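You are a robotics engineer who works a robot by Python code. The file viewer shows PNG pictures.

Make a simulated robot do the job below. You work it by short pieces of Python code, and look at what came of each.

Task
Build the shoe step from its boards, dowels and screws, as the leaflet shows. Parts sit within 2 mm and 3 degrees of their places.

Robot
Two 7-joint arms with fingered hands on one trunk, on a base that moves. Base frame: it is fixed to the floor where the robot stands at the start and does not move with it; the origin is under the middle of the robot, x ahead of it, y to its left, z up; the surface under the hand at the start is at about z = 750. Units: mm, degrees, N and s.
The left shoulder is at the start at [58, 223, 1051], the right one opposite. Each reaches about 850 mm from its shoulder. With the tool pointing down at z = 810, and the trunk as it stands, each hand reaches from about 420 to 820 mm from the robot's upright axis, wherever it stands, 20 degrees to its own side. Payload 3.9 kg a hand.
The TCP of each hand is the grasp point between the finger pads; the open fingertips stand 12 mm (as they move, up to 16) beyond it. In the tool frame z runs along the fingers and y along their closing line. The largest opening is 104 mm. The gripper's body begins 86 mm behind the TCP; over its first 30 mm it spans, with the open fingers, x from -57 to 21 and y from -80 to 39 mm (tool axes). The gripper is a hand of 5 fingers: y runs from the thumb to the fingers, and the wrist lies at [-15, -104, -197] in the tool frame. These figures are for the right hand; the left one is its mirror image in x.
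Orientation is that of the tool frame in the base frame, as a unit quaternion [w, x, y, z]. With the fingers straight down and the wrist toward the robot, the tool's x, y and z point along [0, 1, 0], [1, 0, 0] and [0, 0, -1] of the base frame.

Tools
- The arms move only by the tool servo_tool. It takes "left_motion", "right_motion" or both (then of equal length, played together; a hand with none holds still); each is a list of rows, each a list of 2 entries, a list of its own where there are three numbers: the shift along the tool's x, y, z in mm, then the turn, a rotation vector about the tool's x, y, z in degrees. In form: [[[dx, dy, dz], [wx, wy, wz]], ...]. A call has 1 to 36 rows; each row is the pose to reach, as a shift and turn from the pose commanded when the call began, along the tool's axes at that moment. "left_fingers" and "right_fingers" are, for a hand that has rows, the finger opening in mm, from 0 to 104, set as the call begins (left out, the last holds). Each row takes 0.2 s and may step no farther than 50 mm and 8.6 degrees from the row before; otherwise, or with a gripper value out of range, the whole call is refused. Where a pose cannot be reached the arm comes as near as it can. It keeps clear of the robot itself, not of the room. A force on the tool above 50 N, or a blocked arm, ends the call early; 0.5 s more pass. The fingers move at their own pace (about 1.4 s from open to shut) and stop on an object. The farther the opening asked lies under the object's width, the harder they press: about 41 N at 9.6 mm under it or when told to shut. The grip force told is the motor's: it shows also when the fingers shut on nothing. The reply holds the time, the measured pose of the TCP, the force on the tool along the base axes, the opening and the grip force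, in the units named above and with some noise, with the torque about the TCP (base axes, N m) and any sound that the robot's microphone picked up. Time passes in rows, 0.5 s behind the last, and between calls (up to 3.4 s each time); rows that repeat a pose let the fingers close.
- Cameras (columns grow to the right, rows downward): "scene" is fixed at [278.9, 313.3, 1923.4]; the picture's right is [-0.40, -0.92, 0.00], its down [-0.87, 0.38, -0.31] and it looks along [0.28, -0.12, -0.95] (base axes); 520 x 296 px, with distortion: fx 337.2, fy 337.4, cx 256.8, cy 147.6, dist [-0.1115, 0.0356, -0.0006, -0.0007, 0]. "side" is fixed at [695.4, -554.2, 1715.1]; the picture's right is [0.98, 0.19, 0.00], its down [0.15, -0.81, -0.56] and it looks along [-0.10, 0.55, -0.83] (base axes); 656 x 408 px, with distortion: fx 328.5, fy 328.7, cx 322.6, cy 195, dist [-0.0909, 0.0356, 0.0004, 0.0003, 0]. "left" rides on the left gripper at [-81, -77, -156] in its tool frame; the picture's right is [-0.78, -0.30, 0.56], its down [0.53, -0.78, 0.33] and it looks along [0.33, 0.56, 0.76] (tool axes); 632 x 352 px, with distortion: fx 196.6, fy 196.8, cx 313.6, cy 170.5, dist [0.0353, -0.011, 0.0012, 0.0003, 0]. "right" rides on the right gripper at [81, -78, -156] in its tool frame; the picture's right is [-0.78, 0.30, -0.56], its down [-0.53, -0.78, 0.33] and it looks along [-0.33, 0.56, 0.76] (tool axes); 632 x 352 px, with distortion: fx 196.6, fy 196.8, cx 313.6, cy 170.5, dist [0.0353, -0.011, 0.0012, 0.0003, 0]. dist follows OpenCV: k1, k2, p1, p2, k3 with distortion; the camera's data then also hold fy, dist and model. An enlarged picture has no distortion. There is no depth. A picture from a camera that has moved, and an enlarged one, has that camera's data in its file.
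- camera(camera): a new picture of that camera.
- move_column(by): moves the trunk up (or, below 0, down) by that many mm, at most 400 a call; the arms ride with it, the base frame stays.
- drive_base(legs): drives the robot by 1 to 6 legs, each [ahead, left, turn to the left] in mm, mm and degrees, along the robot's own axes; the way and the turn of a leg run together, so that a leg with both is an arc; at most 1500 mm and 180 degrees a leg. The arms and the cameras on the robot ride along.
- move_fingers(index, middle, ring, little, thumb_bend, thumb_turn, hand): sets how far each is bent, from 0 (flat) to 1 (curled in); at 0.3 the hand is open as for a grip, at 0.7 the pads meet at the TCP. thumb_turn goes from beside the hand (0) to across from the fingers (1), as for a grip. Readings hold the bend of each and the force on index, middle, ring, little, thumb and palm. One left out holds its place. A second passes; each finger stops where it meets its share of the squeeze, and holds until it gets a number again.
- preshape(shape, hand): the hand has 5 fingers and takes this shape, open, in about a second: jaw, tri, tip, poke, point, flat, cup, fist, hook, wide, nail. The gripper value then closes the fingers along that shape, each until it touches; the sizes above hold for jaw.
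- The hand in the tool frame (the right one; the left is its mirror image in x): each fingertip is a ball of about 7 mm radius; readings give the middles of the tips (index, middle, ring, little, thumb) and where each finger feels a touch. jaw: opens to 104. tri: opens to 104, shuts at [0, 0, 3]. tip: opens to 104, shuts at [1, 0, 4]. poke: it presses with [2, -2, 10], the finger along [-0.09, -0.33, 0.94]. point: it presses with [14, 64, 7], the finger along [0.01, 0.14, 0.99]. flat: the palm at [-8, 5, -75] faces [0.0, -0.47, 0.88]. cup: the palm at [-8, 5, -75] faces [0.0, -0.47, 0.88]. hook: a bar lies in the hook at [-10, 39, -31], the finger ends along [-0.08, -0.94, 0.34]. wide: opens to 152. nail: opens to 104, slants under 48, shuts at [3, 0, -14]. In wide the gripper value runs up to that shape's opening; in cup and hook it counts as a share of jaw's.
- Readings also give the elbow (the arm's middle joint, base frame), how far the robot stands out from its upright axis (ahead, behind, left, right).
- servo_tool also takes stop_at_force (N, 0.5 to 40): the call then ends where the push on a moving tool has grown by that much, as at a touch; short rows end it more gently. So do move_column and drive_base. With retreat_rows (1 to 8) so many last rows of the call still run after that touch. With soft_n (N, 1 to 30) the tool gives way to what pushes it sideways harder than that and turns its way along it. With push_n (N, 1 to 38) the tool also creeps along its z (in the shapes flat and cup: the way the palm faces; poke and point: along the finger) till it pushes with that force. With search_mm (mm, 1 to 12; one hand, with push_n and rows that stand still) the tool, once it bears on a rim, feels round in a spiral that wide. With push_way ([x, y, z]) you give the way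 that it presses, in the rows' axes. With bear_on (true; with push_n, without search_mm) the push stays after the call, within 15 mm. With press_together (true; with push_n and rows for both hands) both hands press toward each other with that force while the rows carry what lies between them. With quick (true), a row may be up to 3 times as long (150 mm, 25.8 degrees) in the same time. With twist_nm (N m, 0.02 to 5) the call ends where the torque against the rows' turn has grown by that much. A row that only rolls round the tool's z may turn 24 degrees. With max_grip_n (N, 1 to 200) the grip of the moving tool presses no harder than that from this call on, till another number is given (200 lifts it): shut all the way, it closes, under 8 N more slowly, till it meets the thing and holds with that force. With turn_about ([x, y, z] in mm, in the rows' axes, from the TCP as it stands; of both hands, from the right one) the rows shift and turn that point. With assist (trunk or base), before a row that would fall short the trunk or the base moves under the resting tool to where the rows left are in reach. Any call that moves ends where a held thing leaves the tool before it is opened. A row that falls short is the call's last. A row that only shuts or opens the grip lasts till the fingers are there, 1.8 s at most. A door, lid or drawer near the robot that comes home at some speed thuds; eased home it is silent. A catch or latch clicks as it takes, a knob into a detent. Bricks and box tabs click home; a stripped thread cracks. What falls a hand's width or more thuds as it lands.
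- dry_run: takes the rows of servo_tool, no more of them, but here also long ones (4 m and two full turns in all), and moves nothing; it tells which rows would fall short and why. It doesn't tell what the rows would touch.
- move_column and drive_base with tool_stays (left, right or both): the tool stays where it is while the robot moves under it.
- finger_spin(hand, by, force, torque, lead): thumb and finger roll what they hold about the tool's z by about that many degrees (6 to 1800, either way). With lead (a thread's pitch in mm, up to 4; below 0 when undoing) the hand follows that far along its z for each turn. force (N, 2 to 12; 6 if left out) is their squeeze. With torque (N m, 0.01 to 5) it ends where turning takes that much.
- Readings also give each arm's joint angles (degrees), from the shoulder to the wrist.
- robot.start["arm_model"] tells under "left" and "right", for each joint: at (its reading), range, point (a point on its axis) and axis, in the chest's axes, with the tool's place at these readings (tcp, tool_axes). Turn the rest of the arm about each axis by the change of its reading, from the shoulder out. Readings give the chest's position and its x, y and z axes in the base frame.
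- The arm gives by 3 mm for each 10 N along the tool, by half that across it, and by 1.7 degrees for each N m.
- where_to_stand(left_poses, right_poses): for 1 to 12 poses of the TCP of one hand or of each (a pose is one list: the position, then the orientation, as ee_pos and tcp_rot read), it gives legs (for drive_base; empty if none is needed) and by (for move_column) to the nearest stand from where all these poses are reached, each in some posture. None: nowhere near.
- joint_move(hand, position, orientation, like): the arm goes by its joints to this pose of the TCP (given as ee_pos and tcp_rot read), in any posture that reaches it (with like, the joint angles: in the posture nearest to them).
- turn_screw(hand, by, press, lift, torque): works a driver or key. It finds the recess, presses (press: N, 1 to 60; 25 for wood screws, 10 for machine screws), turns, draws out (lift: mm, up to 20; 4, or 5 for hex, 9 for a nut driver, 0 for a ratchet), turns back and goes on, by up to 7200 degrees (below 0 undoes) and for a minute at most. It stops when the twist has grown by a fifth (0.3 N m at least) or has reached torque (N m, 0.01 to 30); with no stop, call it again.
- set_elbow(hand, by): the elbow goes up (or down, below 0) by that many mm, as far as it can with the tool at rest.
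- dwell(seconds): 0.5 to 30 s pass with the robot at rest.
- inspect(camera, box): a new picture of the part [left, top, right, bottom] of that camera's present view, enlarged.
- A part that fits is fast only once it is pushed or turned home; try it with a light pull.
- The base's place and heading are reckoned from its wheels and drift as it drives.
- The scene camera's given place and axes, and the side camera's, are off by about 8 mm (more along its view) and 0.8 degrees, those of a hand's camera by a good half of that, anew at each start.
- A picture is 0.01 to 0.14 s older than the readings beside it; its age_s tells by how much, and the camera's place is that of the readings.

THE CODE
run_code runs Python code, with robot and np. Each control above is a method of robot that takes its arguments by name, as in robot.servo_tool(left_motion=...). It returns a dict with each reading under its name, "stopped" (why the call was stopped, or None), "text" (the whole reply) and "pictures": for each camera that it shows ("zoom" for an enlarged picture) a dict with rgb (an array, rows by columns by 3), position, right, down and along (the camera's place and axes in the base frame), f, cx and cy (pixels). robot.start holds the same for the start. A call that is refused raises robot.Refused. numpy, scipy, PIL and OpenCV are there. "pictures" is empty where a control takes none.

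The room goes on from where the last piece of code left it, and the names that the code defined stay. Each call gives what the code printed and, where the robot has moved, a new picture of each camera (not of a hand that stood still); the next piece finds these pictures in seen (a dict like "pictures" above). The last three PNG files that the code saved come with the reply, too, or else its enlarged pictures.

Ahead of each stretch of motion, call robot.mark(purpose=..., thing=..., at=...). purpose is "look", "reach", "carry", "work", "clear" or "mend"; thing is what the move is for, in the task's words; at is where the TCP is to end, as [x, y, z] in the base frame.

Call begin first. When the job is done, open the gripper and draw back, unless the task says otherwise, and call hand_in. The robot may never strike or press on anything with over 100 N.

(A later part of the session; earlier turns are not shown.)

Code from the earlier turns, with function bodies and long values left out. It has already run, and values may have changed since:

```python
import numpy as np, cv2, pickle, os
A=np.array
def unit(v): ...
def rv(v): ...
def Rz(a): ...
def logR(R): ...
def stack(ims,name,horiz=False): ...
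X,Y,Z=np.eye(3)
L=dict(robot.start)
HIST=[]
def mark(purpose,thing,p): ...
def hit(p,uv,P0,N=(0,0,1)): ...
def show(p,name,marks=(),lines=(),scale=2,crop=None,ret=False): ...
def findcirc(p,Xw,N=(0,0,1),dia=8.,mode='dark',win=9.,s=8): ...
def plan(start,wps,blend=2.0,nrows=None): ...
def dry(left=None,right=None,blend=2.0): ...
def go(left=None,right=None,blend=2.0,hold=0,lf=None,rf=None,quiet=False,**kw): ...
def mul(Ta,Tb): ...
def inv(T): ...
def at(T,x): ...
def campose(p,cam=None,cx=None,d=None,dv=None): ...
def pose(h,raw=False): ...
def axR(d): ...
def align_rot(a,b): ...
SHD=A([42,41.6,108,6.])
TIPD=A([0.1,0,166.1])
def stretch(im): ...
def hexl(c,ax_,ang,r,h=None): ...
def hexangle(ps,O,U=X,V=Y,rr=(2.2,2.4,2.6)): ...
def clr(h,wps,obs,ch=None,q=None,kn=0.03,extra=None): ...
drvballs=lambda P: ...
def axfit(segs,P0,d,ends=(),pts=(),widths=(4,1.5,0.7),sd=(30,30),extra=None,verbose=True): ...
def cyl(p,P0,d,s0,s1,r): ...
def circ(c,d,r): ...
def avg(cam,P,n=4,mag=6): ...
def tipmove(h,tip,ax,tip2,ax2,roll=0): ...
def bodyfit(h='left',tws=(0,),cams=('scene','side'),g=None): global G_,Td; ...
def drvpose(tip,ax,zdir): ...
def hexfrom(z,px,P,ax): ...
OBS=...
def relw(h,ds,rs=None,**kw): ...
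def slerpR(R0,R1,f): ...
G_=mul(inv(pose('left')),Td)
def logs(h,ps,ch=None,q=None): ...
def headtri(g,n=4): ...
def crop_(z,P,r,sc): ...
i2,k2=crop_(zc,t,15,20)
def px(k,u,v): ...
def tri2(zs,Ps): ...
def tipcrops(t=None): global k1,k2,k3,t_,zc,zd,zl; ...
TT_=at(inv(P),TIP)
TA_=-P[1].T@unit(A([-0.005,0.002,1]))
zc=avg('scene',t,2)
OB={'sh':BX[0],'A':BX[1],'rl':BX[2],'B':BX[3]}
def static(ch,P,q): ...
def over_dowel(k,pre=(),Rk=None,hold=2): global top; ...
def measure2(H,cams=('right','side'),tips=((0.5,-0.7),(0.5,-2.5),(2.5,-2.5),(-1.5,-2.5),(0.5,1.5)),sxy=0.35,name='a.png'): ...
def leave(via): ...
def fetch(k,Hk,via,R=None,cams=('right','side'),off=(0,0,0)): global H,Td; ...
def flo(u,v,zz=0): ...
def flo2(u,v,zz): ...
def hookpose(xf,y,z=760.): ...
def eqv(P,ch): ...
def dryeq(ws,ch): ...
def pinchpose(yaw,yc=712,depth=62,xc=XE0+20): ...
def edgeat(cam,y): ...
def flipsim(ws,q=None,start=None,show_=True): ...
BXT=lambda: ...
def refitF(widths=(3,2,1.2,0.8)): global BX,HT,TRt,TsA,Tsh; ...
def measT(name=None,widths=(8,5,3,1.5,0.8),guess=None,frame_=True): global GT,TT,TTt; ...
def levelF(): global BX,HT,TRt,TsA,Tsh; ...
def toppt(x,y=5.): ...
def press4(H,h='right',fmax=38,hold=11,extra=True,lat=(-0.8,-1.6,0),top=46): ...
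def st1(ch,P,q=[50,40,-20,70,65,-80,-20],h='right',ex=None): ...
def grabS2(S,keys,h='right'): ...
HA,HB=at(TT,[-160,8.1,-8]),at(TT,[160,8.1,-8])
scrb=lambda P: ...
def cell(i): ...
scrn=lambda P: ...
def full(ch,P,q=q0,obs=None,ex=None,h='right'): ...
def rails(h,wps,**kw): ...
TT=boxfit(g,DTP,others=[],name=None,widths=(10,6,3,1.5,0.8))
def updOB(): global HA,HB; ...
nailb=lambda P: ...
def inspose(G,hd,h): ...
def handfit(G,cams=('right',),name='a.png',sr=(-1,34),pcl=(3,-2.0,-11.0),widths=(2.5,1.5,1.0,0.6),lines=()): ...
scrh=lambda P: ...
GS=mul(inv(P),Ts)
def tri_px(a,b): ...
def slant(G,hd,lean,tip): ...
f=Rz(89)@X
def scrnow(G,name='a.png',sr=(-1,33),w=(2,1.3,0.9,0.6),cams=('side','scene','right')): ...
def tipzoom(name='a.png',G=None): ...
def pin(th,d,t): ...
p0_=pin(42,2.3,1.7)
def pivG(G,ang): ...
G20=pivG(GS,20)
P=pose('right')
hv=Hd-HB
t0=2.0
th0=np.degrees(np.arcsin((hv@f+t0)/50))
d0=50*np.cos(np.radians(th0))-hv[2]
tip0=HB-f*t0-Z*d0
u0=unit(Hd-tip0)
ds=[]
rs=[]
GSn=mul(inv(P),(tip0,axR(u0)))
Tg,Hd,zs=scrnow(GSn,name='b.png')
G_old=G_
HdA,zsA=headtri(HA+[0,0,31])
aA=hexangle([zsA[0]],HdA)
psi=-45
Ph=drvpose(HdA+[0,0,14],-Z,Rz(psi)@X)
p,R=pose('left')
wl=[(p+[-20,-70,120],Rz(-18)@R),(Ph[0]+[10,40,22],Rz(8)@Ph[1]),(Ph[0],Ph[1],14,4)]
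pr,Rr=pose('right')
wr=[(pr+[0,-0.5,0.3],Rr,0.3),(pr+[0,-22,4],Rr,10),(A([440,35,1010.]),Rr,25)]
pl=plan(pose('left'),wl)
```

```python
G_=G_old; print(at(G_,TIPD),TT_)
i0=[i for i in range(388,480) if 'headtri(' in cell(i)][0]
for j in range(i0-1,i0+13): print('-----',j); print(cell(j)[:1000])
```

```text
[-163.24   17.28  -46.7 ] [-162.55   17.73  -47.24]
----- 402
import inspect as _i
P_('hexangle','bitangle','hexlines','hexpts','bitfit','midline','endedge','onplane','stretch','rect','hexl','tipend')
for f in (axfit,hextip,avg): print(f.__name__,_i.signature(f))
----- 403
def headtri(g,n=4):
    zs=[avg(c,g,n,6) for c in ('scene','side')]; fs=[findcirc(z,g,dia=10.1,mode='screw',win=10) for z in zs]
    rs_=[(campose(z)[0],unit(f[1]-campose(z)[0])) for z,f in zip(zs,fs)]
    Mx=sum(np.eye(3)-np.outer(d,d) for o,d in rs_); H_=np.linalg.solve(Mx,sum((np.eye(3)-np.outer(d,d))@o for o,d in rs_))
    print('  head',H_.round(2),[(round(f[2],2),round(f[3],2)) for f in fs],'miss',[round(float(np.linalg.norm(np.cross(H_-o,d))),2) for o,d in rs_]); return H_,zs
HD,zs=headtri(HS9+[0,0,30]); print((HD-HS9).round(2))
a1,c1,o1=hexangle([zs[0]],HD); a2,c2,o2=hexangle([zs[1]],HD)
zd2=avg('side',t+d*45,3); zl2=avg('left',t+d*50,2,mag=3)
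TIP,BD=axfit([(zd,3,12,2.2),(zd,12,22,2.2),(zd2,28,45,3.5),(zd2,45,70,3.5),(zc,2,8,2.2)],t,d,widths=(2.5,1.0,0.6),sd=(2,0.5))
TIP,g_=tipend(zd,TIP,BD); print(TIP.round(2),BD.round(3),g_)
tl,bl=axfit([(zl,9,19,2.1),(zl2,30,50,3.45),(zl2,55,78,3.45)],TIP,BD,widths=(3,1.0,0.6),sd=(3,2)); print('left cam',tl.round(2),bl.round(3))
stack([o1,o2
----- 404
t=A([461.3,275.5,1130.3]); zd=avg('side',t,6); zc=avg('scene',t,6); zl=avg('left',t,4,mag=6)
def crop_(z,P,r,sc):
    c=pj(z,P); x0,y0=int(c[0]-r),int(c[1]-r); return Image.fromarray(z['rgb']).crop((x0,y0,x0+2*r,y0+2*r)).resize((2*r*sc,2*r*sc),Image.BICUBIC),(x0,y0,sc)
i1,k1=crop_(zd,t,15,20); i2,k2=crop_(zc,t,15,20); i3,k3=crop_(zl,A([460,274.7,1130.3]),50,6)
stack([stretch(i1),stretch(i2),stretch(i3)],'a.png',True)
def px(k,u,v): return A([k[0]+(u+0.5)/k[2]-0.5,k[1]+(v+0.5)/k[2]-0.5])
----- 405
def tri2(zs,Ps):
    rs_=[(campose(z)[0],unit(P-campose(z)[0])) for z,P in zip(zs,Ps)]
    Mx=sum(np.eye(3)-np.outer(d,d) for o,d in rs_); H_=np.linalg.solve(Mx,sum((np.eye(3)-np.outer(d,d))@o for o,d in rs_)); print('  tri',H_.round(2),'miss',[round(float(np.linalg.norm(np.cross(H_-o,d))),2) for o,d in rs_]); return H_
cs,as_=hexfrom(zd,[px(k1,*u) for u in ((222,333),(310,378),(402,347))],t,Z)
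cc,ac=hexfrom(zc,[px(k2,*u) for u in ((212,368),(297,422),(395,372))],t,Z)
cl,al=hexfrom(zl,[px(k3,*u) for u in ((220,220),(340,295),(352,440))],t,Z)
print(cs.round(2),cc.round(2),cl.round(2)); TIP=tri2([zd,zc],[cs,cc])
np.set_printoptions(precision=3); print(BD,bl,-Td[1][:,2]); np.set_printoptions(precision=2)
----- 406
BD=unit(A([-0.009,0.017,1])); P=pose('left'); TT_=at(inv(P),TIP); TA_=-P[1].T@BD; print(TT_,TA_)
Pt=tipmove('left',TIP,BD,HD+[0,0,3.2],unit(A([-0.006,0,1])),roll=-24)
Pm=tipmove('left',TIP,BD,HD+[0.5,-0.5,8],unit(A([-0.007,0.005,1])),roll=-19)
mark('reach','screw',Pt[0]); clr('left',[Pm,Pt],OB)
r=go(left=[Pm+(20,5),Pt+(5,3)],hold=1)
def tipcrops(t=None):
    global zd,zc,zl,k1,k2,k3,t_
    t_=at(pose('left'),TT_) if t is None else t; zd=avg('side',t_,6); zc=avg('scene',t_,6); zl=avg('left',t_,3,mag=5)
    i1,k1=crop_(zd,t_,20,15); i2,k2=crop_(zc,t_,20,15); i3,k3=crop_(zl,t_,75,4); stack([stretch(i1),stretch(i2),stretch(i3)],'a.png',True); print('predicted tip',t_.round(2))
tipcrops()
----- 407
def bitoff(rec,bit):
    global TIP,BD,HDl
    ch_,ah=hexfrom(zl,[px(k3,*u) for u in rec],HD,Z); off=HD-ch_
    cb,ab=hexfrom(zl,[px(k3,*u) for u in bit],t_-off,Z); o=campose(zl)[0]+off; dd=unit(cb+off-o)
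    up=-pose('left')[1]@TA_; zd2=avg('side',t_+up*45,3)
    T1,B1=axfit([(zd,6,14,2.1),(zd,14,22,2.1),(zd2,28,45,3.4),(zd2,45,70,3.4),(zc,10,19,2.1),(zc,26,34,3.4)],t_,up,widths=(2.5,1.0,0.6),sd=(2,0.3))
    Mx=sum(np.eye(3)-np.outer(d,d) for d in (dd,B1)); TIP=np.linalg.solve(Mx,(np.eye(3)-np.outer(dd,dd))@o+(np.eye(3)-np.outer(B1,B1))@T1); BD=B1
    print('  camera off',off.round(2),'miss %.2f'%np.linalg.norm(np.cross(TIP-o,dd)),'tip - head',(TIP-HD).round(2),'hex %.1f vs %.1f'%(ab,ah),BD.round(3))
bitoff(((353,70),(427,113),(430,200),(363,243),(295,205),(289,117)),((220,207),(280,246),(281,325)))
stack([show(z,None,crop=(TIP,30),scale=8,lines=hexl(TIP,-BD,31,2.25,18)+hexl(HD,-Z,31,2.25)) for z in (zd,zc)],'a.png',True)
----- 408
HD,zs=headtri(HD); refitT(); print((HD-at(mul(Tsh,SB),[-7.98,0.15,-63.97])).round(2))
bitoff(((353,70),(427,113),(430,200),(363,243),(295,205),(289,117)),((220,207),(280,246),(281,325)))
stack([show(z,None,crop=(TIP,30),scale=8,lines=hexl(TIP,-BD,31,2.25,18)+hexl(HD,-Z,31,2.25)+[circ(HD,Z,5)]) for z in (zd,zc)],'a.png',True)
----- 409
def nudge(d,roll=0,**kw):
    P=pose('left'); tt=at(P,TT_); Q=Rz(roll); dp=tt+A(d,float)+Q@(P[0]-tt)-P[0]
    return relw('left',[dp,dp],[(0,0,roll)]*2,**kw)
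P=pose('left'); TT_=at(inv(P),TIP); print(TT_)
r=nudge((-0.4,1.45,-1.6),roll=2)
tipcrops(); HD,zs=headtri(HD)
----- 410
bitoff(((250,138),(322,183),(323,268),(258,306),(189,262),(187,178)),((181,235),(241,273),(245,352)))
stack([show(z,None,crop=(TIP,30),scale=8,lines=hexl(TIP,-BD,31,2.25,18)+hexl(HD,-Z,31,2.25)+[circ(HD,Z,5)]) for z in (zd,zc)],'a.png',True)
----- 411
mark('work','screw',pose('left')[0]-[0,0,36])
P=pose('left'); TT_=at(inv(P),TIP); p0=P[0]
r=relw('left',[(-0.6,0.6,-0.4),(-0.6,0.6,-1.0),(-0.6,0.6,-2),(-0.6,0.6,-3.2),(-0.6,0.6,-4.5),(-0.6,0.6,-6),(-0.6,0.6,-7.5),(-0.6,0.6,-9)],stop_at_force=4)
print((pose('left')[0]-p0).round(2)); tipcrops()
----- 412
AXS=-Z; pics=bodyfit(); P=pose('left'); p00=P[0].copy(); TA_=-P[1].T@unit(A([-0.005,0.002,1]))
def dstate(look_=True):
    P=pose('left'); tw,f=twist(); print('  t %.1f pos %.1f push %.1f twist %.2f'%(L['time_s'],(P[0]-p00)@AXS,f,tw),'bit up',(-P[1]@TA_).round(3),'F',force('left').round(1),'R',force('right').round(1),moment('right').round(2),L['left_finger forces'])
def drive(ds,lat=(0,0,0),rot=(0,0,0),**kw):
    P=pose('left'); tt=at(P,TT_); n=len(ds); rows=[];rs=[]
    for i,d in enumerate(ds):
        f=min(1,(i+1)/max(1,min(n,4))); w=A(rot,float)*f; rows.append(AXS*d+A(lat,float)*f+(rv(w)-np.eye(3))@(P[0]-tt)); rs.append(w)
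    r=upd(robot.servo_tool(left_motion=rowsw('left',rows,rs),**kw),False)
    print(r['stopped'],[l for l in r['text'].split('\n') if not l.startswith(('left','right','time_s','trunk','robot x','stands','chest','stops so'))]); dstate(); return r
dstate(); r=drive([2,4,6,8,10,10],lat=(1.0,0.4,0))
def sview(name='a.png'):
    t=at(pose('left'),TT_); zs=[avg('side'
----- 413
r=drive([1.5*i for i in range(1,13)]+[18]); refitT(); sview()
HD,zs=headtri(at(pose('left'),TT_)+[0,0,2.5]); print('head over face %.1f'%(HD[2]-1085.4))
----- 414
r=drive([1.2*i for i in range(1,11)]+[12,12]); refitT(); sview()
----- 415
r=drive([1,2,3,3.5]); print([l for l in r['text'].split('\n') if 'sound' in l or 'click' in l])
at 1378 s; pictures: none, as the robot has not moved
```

```python
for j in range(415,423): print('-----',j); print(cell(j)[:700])
for h_ in HIST:
    if 1030<h_['time_s']<1075: print(round(h_['time_s'],1),np.round(h_['left_ee_pos'],1),np.round(h_['left_wrist_force'],1),np.round(h_.get('left_wrist_torque',[0,0,0]),2),h_.get('heard'),h_['left_joint angles'])
t_=at(pose('left'),TT_); zl=avg('left',t_,4,mag=6); zd=avg('side',t_,6,6); i3,k3=crop_(zl,t_,50,7); i1,k1=crop_(zd,t_,25,14); stack([stretch(i3),stretch(i1)],'a.png',True)
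```

```text
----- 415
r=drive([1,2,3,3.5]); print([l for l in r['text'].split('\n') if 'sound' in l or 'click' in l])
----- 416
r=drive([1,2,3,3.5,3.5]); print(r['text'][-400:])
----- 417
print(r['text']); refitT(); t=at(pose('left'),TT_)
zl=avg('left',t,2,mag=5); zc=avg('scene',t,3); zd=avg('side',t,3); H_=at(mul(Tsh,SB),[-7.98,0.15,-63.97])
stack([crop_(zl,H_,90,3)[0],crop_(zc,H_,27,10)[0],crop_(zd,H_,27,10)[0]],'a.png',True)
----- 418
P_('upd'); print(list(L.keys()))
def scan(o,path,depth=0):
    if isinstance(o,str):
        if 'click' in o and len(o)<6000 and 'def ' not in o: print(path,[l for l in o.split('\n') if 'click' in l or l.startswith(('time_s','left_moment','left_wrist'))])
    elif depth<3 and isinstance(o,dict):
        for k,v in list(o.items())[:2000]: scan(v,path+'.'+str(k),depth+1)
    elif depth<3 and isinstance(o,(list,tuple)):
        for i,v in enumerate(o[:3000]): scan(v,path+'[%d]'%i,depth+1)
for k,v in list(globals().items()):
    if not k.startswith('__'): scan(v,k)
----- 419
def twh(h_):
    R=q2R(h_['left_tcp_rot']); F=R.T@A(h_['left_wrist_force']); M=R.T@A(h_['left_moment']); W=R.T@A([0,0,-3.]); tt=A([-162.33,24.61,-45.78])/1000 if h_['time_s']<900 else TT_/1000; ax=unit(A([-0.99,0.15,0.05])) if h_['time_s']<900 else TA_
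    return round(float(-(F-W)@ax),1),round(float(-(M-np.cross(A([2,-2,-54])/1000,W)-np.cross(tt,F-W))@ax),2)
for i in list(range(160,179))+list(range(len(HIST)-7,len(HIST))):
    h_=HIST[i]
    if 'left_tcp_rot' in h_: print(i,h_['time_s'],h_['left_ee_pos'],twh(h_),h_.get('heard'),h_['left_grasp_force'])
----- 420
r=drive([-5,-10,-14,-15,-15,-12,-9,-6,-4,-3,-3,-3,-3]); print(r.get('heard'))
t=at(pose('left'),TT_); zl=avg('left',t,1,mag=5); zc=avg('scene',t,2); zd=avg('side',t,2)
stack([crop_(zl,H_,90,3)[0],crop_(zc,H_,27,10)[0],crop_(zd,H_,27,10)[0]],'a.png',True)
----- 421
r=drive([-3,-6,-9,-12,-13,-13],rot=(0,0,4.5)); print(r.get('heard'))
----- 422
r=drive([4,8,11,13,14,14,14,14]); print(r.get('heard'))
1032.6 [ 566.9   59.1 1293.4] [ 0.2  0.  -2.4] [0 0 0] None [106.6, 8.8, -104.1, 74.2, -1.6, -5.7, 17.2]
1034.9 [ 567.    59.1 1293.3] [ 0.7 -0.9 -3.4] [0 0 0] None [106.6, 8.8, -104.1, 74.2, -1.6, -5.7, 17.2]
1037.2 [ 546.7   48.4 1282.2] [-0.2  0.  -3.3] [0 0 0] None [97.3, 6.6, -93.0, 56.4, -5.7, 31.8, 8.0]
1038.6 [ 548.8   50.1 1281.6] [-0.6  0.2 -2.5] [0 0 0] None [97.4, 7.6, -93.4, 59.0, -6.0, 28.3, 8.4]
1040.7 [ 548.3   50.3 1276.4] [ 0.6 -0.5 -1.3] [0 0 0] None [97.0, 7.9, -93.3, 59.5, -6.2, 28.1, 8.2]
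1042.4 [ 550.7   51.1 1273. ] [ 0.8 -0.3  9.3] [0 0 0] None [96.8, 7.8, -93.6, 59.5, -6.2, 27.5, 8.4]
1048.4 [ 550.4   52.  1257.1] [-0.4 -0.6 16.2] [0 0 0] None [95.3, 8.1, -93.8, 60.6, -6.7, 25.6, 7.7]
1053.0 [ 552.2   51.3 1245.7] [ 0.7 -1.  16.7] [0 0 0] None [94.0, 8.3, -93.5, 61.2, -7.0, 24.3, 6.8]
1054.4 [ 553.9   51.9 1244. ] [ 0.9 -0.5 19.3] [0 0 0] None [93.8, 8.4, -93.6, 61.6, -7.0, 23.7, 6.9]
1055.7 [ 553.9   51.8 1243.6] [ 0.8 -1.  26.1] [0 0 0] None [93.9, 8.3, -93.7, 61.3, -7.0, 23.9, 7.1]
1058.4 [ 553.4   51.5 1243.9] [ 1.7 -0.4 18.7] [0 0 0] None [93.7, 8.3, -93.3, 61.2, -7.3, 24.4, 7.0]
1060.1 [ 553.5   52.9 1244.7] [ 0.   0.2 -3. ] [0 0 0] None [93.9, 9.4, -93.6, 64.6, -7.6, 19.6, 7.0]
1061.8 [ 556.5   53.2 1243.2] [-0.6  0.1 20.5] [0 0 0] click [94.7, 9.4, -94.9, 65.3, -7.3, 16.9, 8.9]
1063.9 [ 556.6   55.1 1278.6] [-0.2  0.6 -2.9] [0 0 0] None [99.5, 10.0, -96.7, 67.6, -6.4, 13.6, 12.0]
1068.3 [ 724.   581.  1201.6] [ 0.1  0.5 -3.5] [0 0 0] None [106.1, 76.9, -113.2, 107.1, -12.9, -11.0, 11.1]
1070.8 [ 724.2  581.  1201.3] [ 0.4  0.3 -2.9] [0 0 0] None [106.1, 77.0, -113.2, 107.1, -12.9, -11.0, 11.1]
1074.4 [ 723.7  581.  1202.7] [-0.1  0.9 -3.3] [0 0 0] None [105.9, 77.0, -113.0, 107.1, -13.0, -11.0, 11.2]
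at 1378 s; pictures: a.png
```

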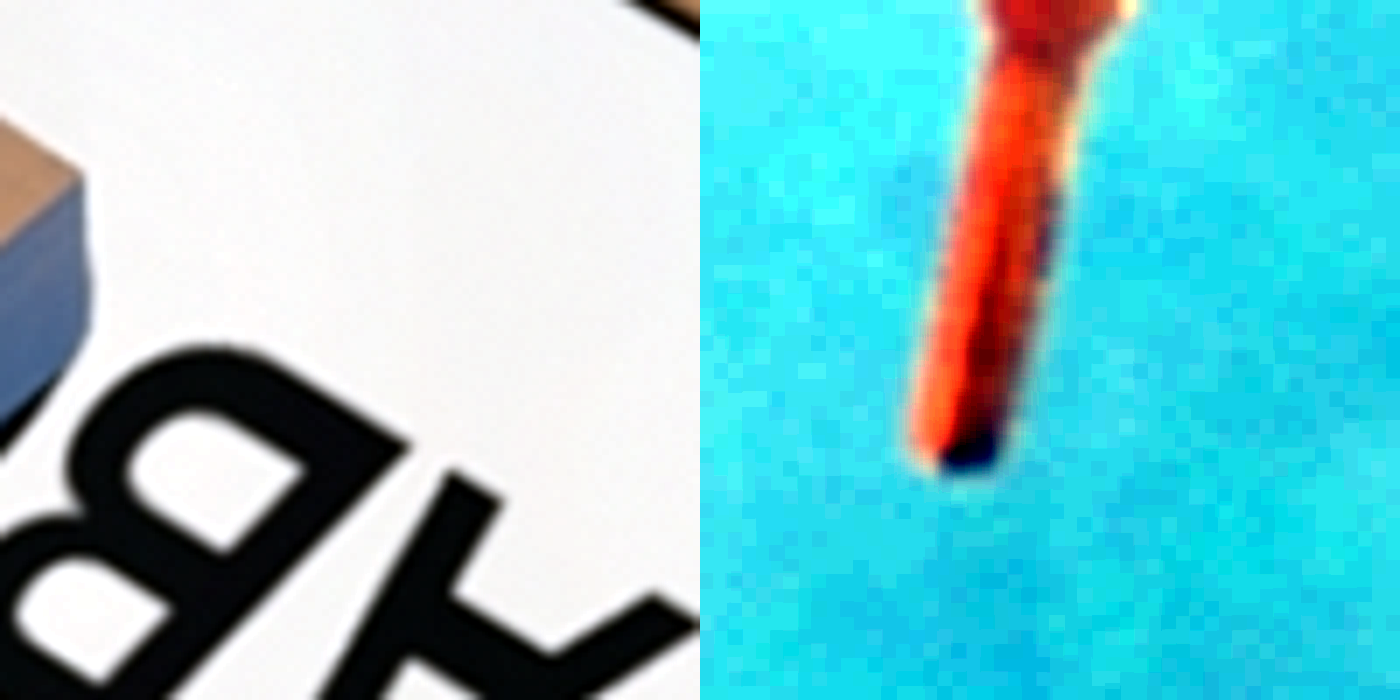

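```python
P=pose('left'); g_=hit(zl,px(k3,20,270),t_,campose(zl)[1][:,2]); zl=avg('left',g_,4,mag=6); i3,k3=crop_(zl,g_,45,8)
gs=hit(zd,px(k1,255,462),t_,campose(zd)[1][:,2]); tt0=tri2([zl,zd],[g_,gs]); print(at(inv(P),tt0))
up=-P[1]@TA_; zd=avg('side',tt0+up*10,4); zd2=avg('side',tt0+up*50,3); zl2=avg('left',tt0+up*50,2,mag=3)
TIP,BD=axfit([(zd,3,12,2.1),(zd,12,21,2.1),(zd2,28,45,3.4),(zd2,45,70,3.4),(zl,2,8,2.1),(zl2,30,50,3.45),(zl2,55,78,3.45)],tt0,up,widths=(3,1.5,0.8,0.6),sd=(3,2))
print(TIP,BD,'in tool',at(inv(P),TIP),-P[1].T@BD)
stack([stretch(i3),show(zl2,None,lines=[cyl(zl2,TIP,BD,0,22,2.15),cyl(zl2,TIP,BD,24,85,3.5)],scale=1.4),show(zd2,None,lines=[cyl(zd2,TIP,BD,0,22,2.15),cyl(zd2,TIP,BD,24,85,3.5)],crop=(TIP+BD*45,60),scale=3)],'a.png',True)
```

```text
tri [558.2  715.02 932.92] miss [2.21, 2.21]
[-162.32   22.63  -49.72]
  axis [556.25 715.16 932.86] [-0.03  0.04  1.  ] res [ 0.04 -0.1   0.12 -0.06  0.1  -0.45  0.11] r [2.15 1.95 3.15 3.15 1.85 3.2  3.2 ]
[556.25 715.16 932.86] [-0.03  0.04  1.  ] in tool [-162.53   21.9   -51.52] [-0.98  0.17  0.05]
at 1378 s; pictures: a.png
```

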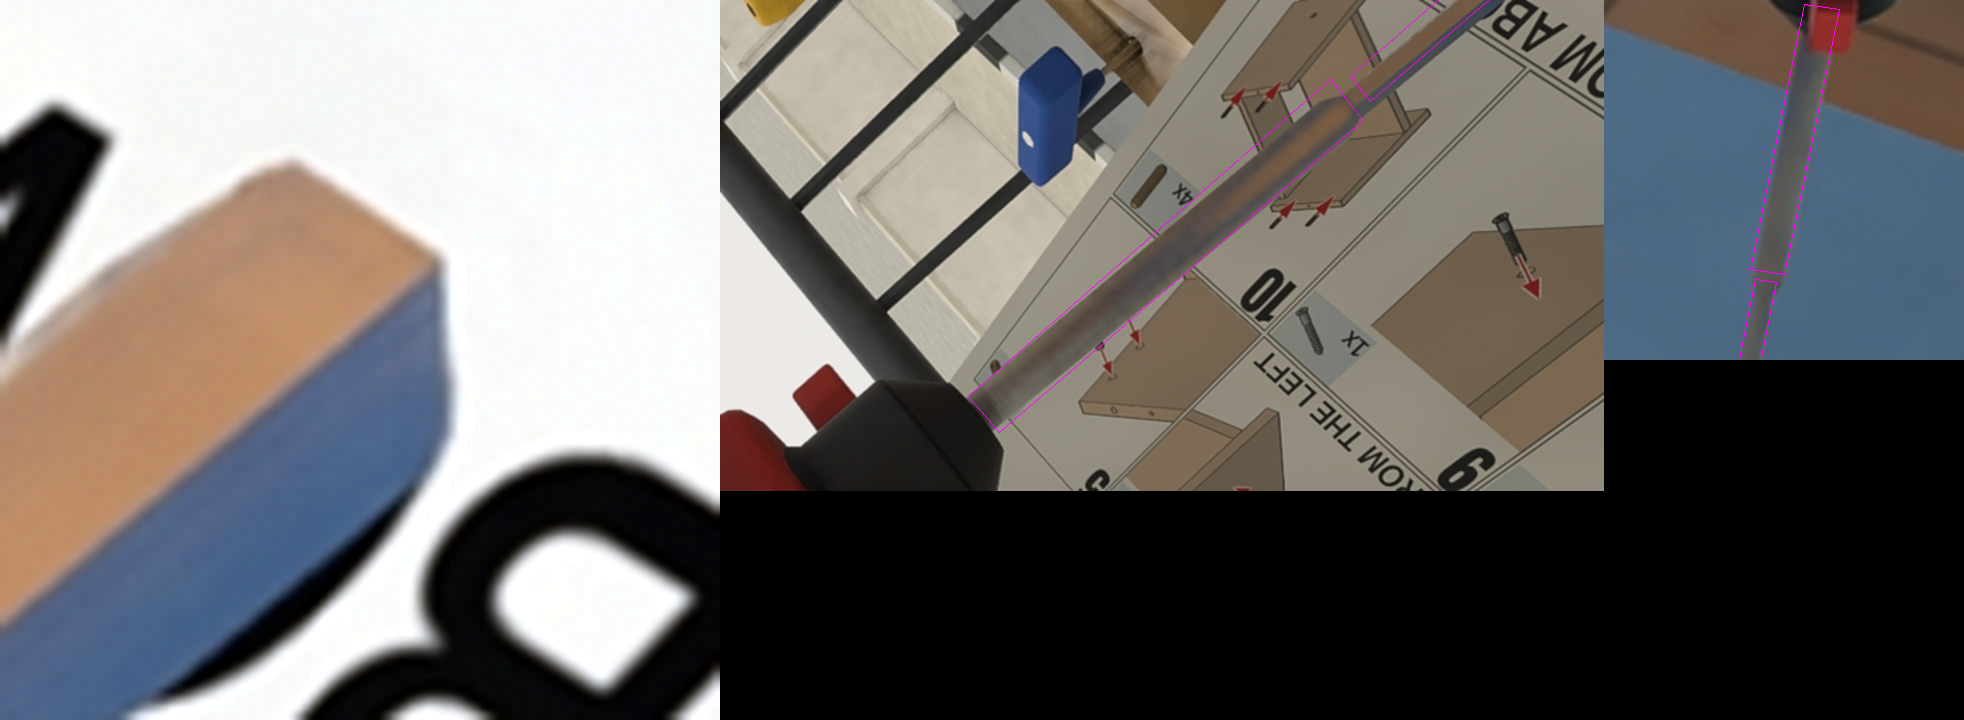

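```python
cb,ab=hexfrom(zl,[px(k3,*u) for u in ((294,160),(443,260),(452,430))],at(P,[-163,23,-48.5]),Z); print(at(inv(P),cb),ab)
TT_=at(inv(P),cb); TA_=unit(A([-0.985,0.15,0.06]))
def bpose(tip,psi):
    a=TA_; zt=unit(Z-a*a[2]); B0=np.stack([a,zt,np.cross(a,zt)],1); zw=Rz(psi)@X; R=np.stack([-Z,zw,np.cross(-Z,zw)],1)@B0.T; return A(tip,float)-R@TT_,R
psi0=np.degrees(np.arctan2(*(P[1]@unit(Z-TA_*TA_[2]))[[1,0]])); print('now yaw',psi0)
HEXO=(ab-psi0)%60; print('bit hex = yaw +',HEXO,' need yaw',[(44-HEXO)%60-k for k in (60,120)])
```

```text
r 2.08 angle 30.5 res 0.03
[-162.74   24.49  -46.05] 30.468357021094135
now yaw 18.585741882585392
bit hex = yaw + 11.882615138508744  need yaw [np.float64(-27.88261513850874), np.float64(-87.88261513850874)]
at 1378 s; pictures: none, as the robot has not moved
```

```python
psi=-28; Ph=bpose(HdA+[0,0,14],psi); p,R=pose('left')
wl=[(p+[-25,-70,118],slerpR(R,Ph[1],0.3)),(Ph[0]+[10,40,20],slerpR(R,Ph[1],0.9)),(Ph[0],Ph[1],14,4)]
clr('left',wl,{'top':OB['top'],**{k:OBS[k] for k in ('leaf','key','yel')}},extra=drvballs)
pl=plan(pose('left'),wl); print([q.round().astype(int).tolist() for q in logs('left',pl)[::3]]); r=dry(left=wl,right=wr)
if 'every row' in r['text']:
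    mark('reach','screw (A end) with the driver',Ph[0])
    r=go(left=wl,right=wr,rf=22,hold=1)
    HD,zs=headtri(HdA); HdB,zsB=headtri(HB+[0,0,31]); print(HD-HA,HdB-HB)
    tipcrops()
```

```text
err 0.0 marg 24 {'top': 45, 'leaf': 164, 'key': 324, 'yel': 374} rail 348 end [  84   58  -59  120  104  -31 -101]
[[67, 79, -60, 110, 44, -14, -52], [87, 78, -65, 111, 88, -24, -88], [88, 72, -61, 116, 101, -29, -97], [87, 62, -59, 119, 106, -31, -100], [85, 58, -59, 120, 104, -30, -101]]
rows 14 every row is in reach
left fingertips at the last pose, as now bent (base frame): [[614.0, 209.0, 1187.0], [613.0, 245.0, 1209.0], [614.0, 238.0, 1223.0], [575.0, 189.0, 1232.0], [623.0, 219.0, 1191.0]]
right fingertips at the last pose, as now bent (base frame): [[421.0, -148.0, 1016.0], [395.0, -181.0, 1009.0], [389.0, -189.0, 994.0], [383.0, -194.0, 983.0], [404.0, -143.0, 1016.0]]
t=1382.2 stopped=None | left joints allow a turn about the tool's z of: [220.0, -220.0] | right joints allow a turn about the tool's z of: [140.0, -120.0] | stops so far: 1, the hardest at 52 N
  L [ 500.   430.8 1196.9] z [ 0.88 -0.47 -0.06] y [-0.47 -0.87 -0.15] F [-0.7  0.4 -3. ] M [-0.11 -0.19  0.  ] gap 0.3 grip 79.9 q [  87   59  -62  120  105  -29 -101]
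  R [ 438.9   35.3 1010.8] z [ 0.01  0.99 -0.12] y [ 0.99 -0.03 -0.1 ] F [-0.2  0.2 -0.4] M [-0.01 -0.01 -0.03] gap 21.8 grip 0.0 q [-13  66  18 104 140 -48  15]
  head [ 452.92  454.84 1022.47] [(np.float64(9.97), 0.33), (np.float64(10.25), 0.67)] miss [1.98, 1.98]
  head [ 446.68  136.75 1021.2 ] [(np.float64(10.03), 0.04), (np.float64(9.84), 0.1)] miss [0.0, 0.0]
[-1.28 -0.51 32.23] [-0.78  1.33 31.07]
predicted tip [ 451.01  456.86 1035.3 ]
at 1382 s; pictures: scene, right, left, side, a.png
```

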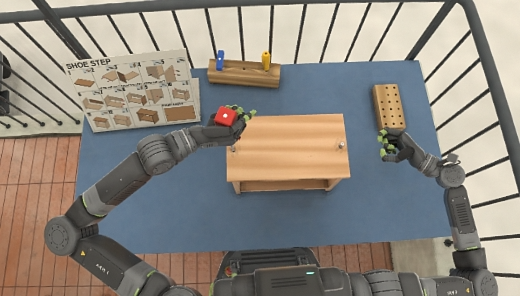

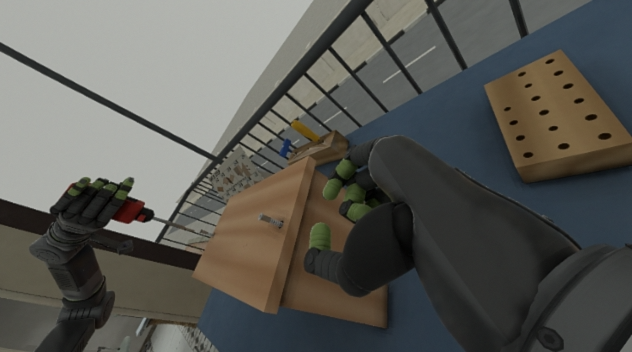

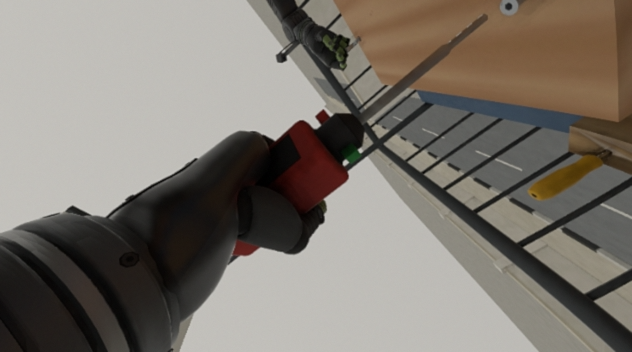

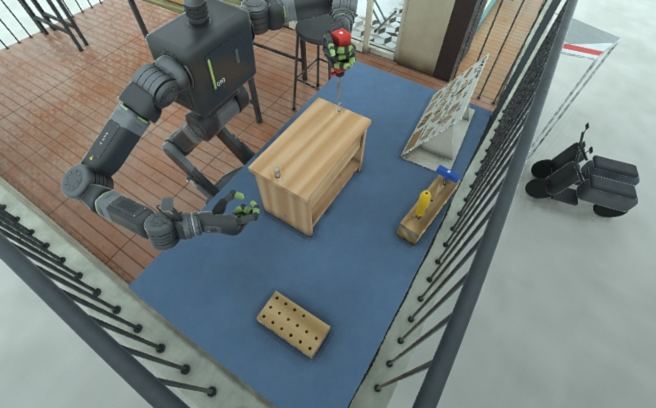

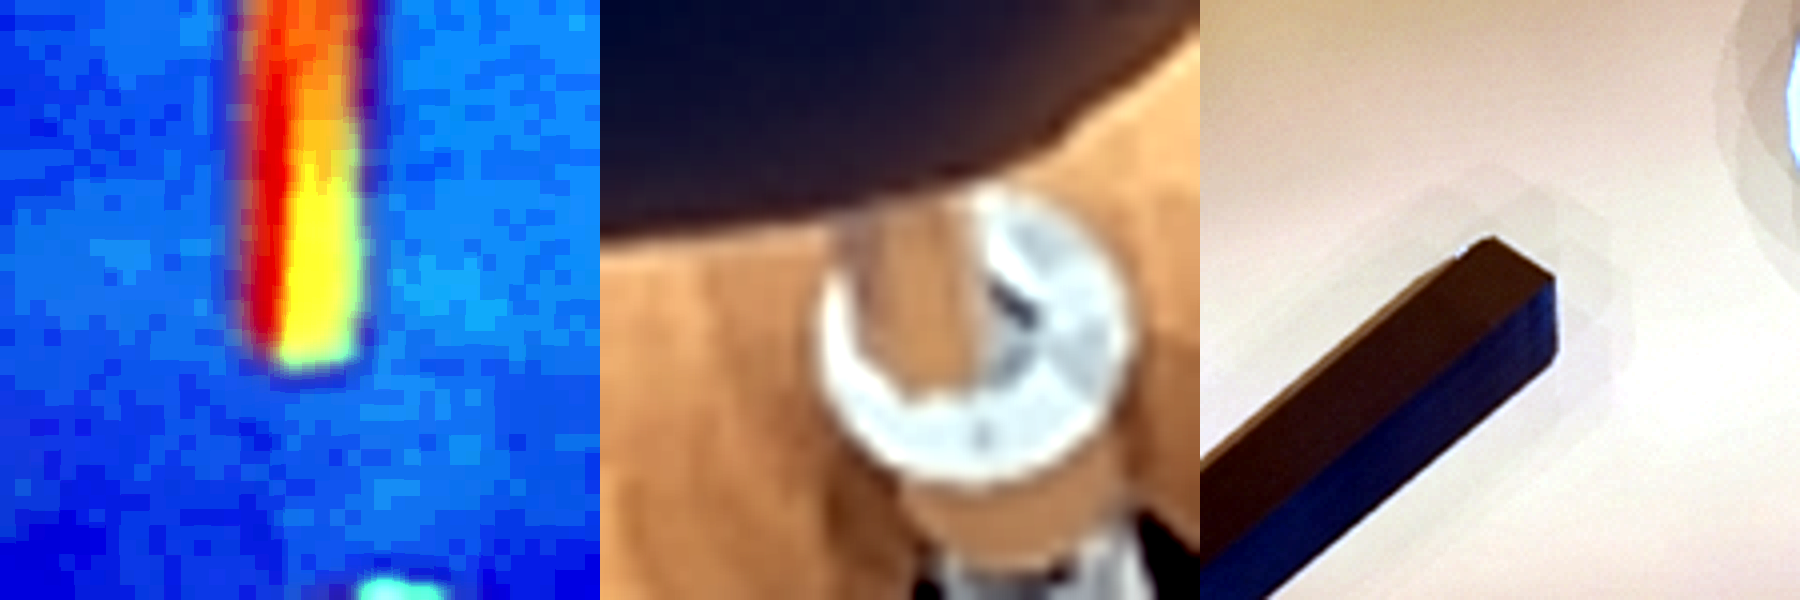

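```python
HD=HdA.copy(); print('side check',findcirc(avg('side',HD,3),HD,dia=10.1,mode='screw',win=10)[1]-HD)
cs,as_=hexfrom(zd,[px(k1,*u) for u in ((238,338),(285,372),(355,360))],t_,Z)
cc,ac=hexfrom(zc,[px(k2,*u) for u in ((245,345),(305,402),(385,385))],t_,Z)
TIP=tri2([zd,zc],[cs,cc]); print(TIP-HD)
zl=avg('left',HD+[0,0,6],3,mag=5); i3,k3=crop_(zl,HD+[-2,0,7],110,4); i3.save('a.png')
up=-pose('left')[1]@TA_; zd2=avg('side',TIP+up*45,3); zl2=avg('left',TIP+up*50,2,mag=3); zr=avg('right',TIP+up*35,3,mag=6)
T1,B1=axfit([(zd,4,12,2.1),(zd,12,21,2.1),(zd2,28,45,3.3),(zd2,45,70,3.3),(zl2,30,50,3.3),(zl2,55,78,3.3),(zl,4,18,2.1)],TIP,up,widths=(3,1.5,0.8,0.6),sd=(3,2)); print(B1.round(4),up.round(4))
```

```text
side check [-3.78 -1.74  0.  ]
   r 2.46 angle 45.4 res 0.05
   r 2.68 angle 40.6 res 0.05
  tri [ 450.69  456.48 1034.83] miss [0.07, 0.07]
[-4.1   0.34 13.56]
  axis [ 453.36  450.8  1034.85] [-0.01  0.01  1.  ] res [-0.05 -0.06  0.11 -0.02  0.01  0.02 -0.07] r [2.05 2.05 3.2  3.25 3.45 3.45 2.2 ]
[-0.01  0.01  1.  ] [-0.  0.  1.]
at 1382 s; pictures: a.png
```

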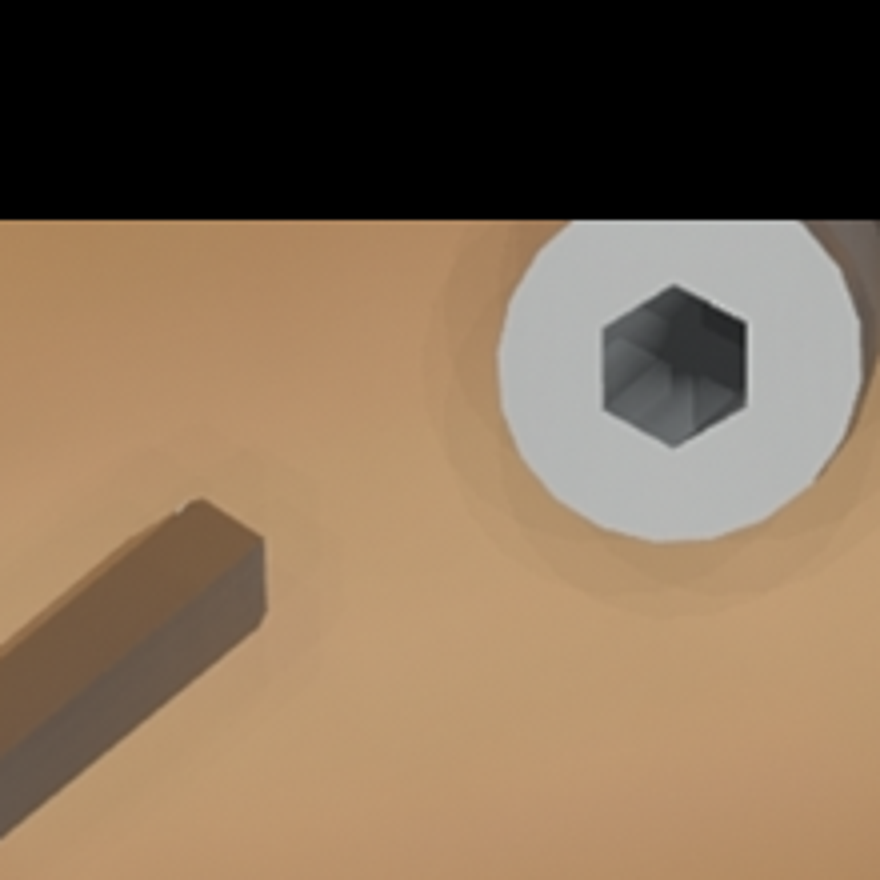

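```python
e=measT(frame_=False,guess=TT)
zd=avg('side',HD,6); zc=avg('scene',HD,6)
stack([show(z,None,crop=(HD,32),scale=10,lines=[circ(HD,Z,5)]+hexl(TIP,-Z,44,2.25,18)) for z in (zd,zc)],'a.png',True)
ch_,ah=hexfrom(zl,[px(k3,*u) for u in ((675,284),(747,322),(747,406),(674,448),(602,409),(603,327))],HD,Z); print('left cam head',ch_-HD)
cb,ab=hexfrom(zl,[px(k3,*u) for u in ((199,497),(264,538),(267,619))],TIP,Z); print('left cam tip',cb-TIP)
```

```text
asm [458.92 295.35 982.21] sd [0.01 0.01 0.02 0.01 0.01 0.  ] [('scene', 347, 330), ('side', 407, 376)]
  top [-0.05  0.14  0.32] [0.02 0.01 0.02] {'Ab': [-0.1, 0.2, 0.4], 'Af': [-0.1, 0.1, 0.4], 'Bb': [-0.0, 0.2, 0.3], 'Bf': [-0.0, 0.1, 0.3]} grip [260.4  14.5 -28.7]
   r 2.31 angle 45.1 res 0.04
left cam head [ 1.25 -1.06  0.  ]
   r 2.25 angle 43.4 res 0.02
left cam tip [ 0.75 -0.61  0.  ]
at 1382 s; pictures: a.png
```

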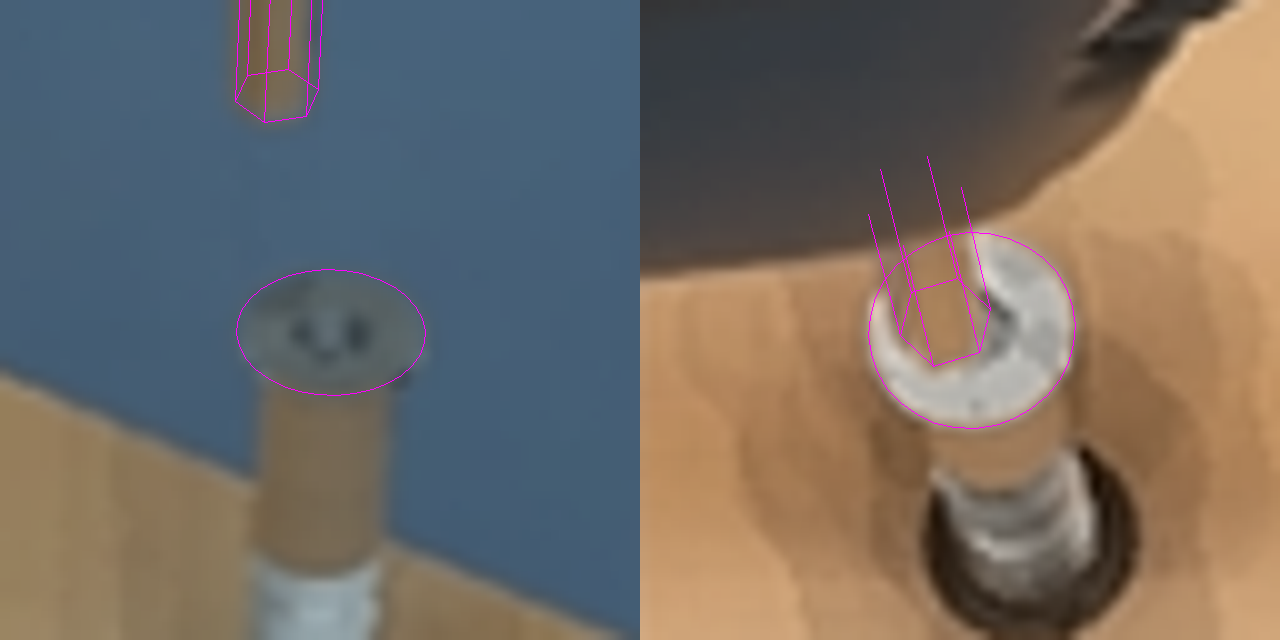

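```python
P=pose('left'); TIP=HD+[-4.3,0.55,13.56]; TT_=at(inv(P),TIP); print(TT_)
# axis from the side view and from the hand camera, each by itself
Ts_,Bs=axfit([(zd2,6,21,2.1),(zd2,28,45,3.25),(zd2,45,62,3.25),(zd2,62,78,3.25)],TIP,Z,widths=(2,1.0,0.6),sd=(2,2))
Tl_,Bl=axfit([(zl2,8,20,2.1),(zl2,30,50,3.3),(zl2,55,78,3.3)],TIP+[1,-0.8,0],Z,widths=(2,1.0,0.6),sd=(2,2))
ns=[unit(np.cross(B_,T__-campose(z)[0])) for B_,T__,z in ((Bs,Ts_,zd2),(Bl,Tl_,zl2))]; print(np.round(ns,3)); BD=unit(np.cross(*ns)); BD*=np.sign(BD[2]); print((BD*1000).round(1))
zc2=avg('scene',TIP,3); zr=avg('right',TIP+Z*40,3,mag=6); show(zr,'a.png',lines=[cyl(zr,TIP,Z,0,22,2.15),cyl(zr,TIP,Z,24,85,3.5)],scale=2)
```

```text
[-163.16   24.96  -46.41]
  axis [ 450.44  456.67 1034.83] [-0. -0.  1.] res [ 0.02 -0.05  0.04 -0.01] r [2.15 3.25 3.2  3.2 ]
  axis [ 451.42  455.86 1034.83] [-0. -0.  1.] res [-0.01  0.03 -0.01] r [2.1  3.35 3.3 ]
[[-0.88 -0.48 -0.01]
 [ 0.93  0.37  0.  ]]
[  4.6 -19.8 999.8]
at 1382 s; pictures: a.png
```

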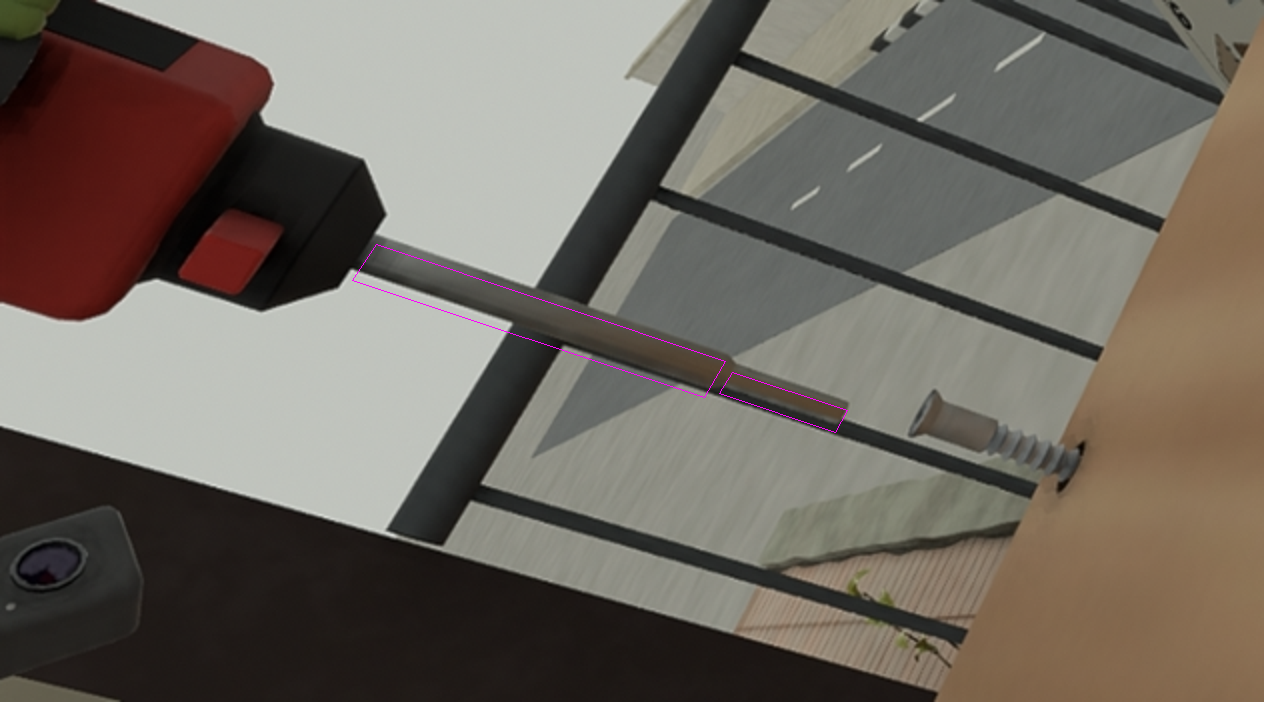

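```python
print(TIPD,SHD)
def toptri(g):
    zs=[avg(c,g,3,6) for c in ('scene','side')]; fs=[findcirc(z,g,dia=7.6,mode='white',win=16) for z in zs]
    print([None if f_ is None else (round(f_[2],2),round(f_[3],2)) for f_ in fs]); return tri2(zs,[f_[1] for f_ in fs])
TP=toptri(TIP+Z*(TIPD[2]+SHD[2]/2)); BD=unit(TP-TIP); print(np.linalg.norm(TP-TIP),(BD*1000).round(1))
```

```text
[  0.1   0.  166.1] [ 42.   41.6 108.    6. ]
[(np.float64(8.31), 0.16), (np.float64(8.5), 0.18)]
  tri [ 450.71  453.82 1254.53] miss [0.01, 0.01]
219.71726135812725 [  1.  -13.1 999.9]
at 1382 s; pictures: 6421_zoom.png, 6422_zoom.png, 6423_zoom.png
```

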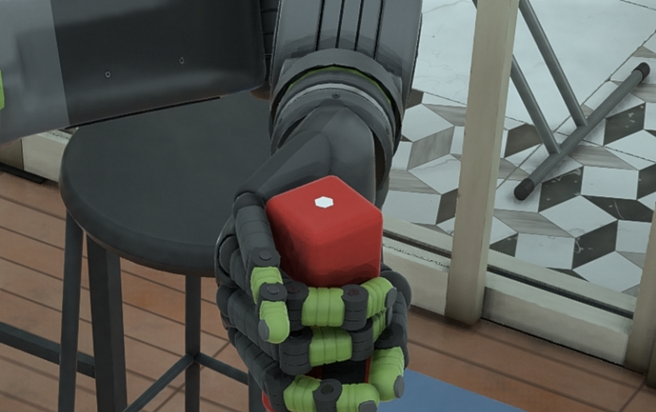

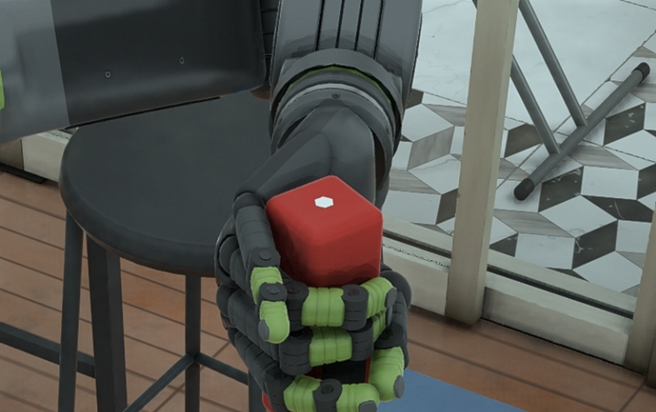

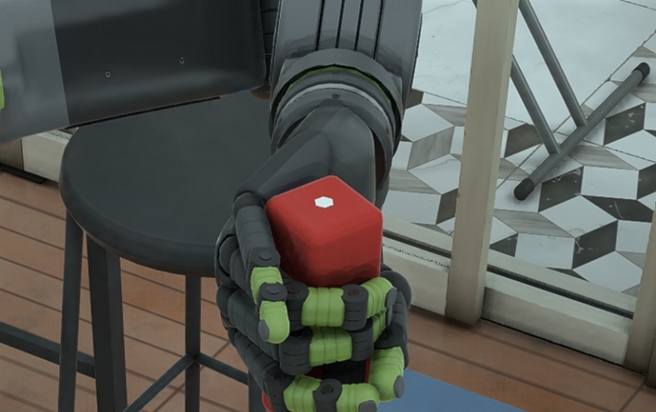

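```python
TA_=-P[1].T@BD; TOPL=at(inv(P),TP)
Pt=tipmove('left',TIP,BD,HD+[0,0,2.6],unit(A([0.003,0.003,1])),roll=1.7)
r=go(left=[(Pt[0]+[0,0,4],Pt[1],6,2),(Pt[0],Pt[1],3)],blend=1,hold=1)
tipcrops()
```

```text
t=1383.3 stopped=None | left joints allow a turn about the tool's z of: [220.0, -220.0] | stops so far: 1, the hardest at 52 N
  L [ 506.9  434.  1185.2] z [ 0.89 -0.44 -0.05] y [-0.45 -0.88 -0.14] F [ 0.4 -0.  -3.1] M [-0.08 -0.16  0.02] gap 0.3 grip 79.8 q [ 86  60 -63 121 102 -26 -99]
predicted tip [ 456.77  456.55 1022.79]
at 1383 s; pictures: scene, left, side, a.png
```

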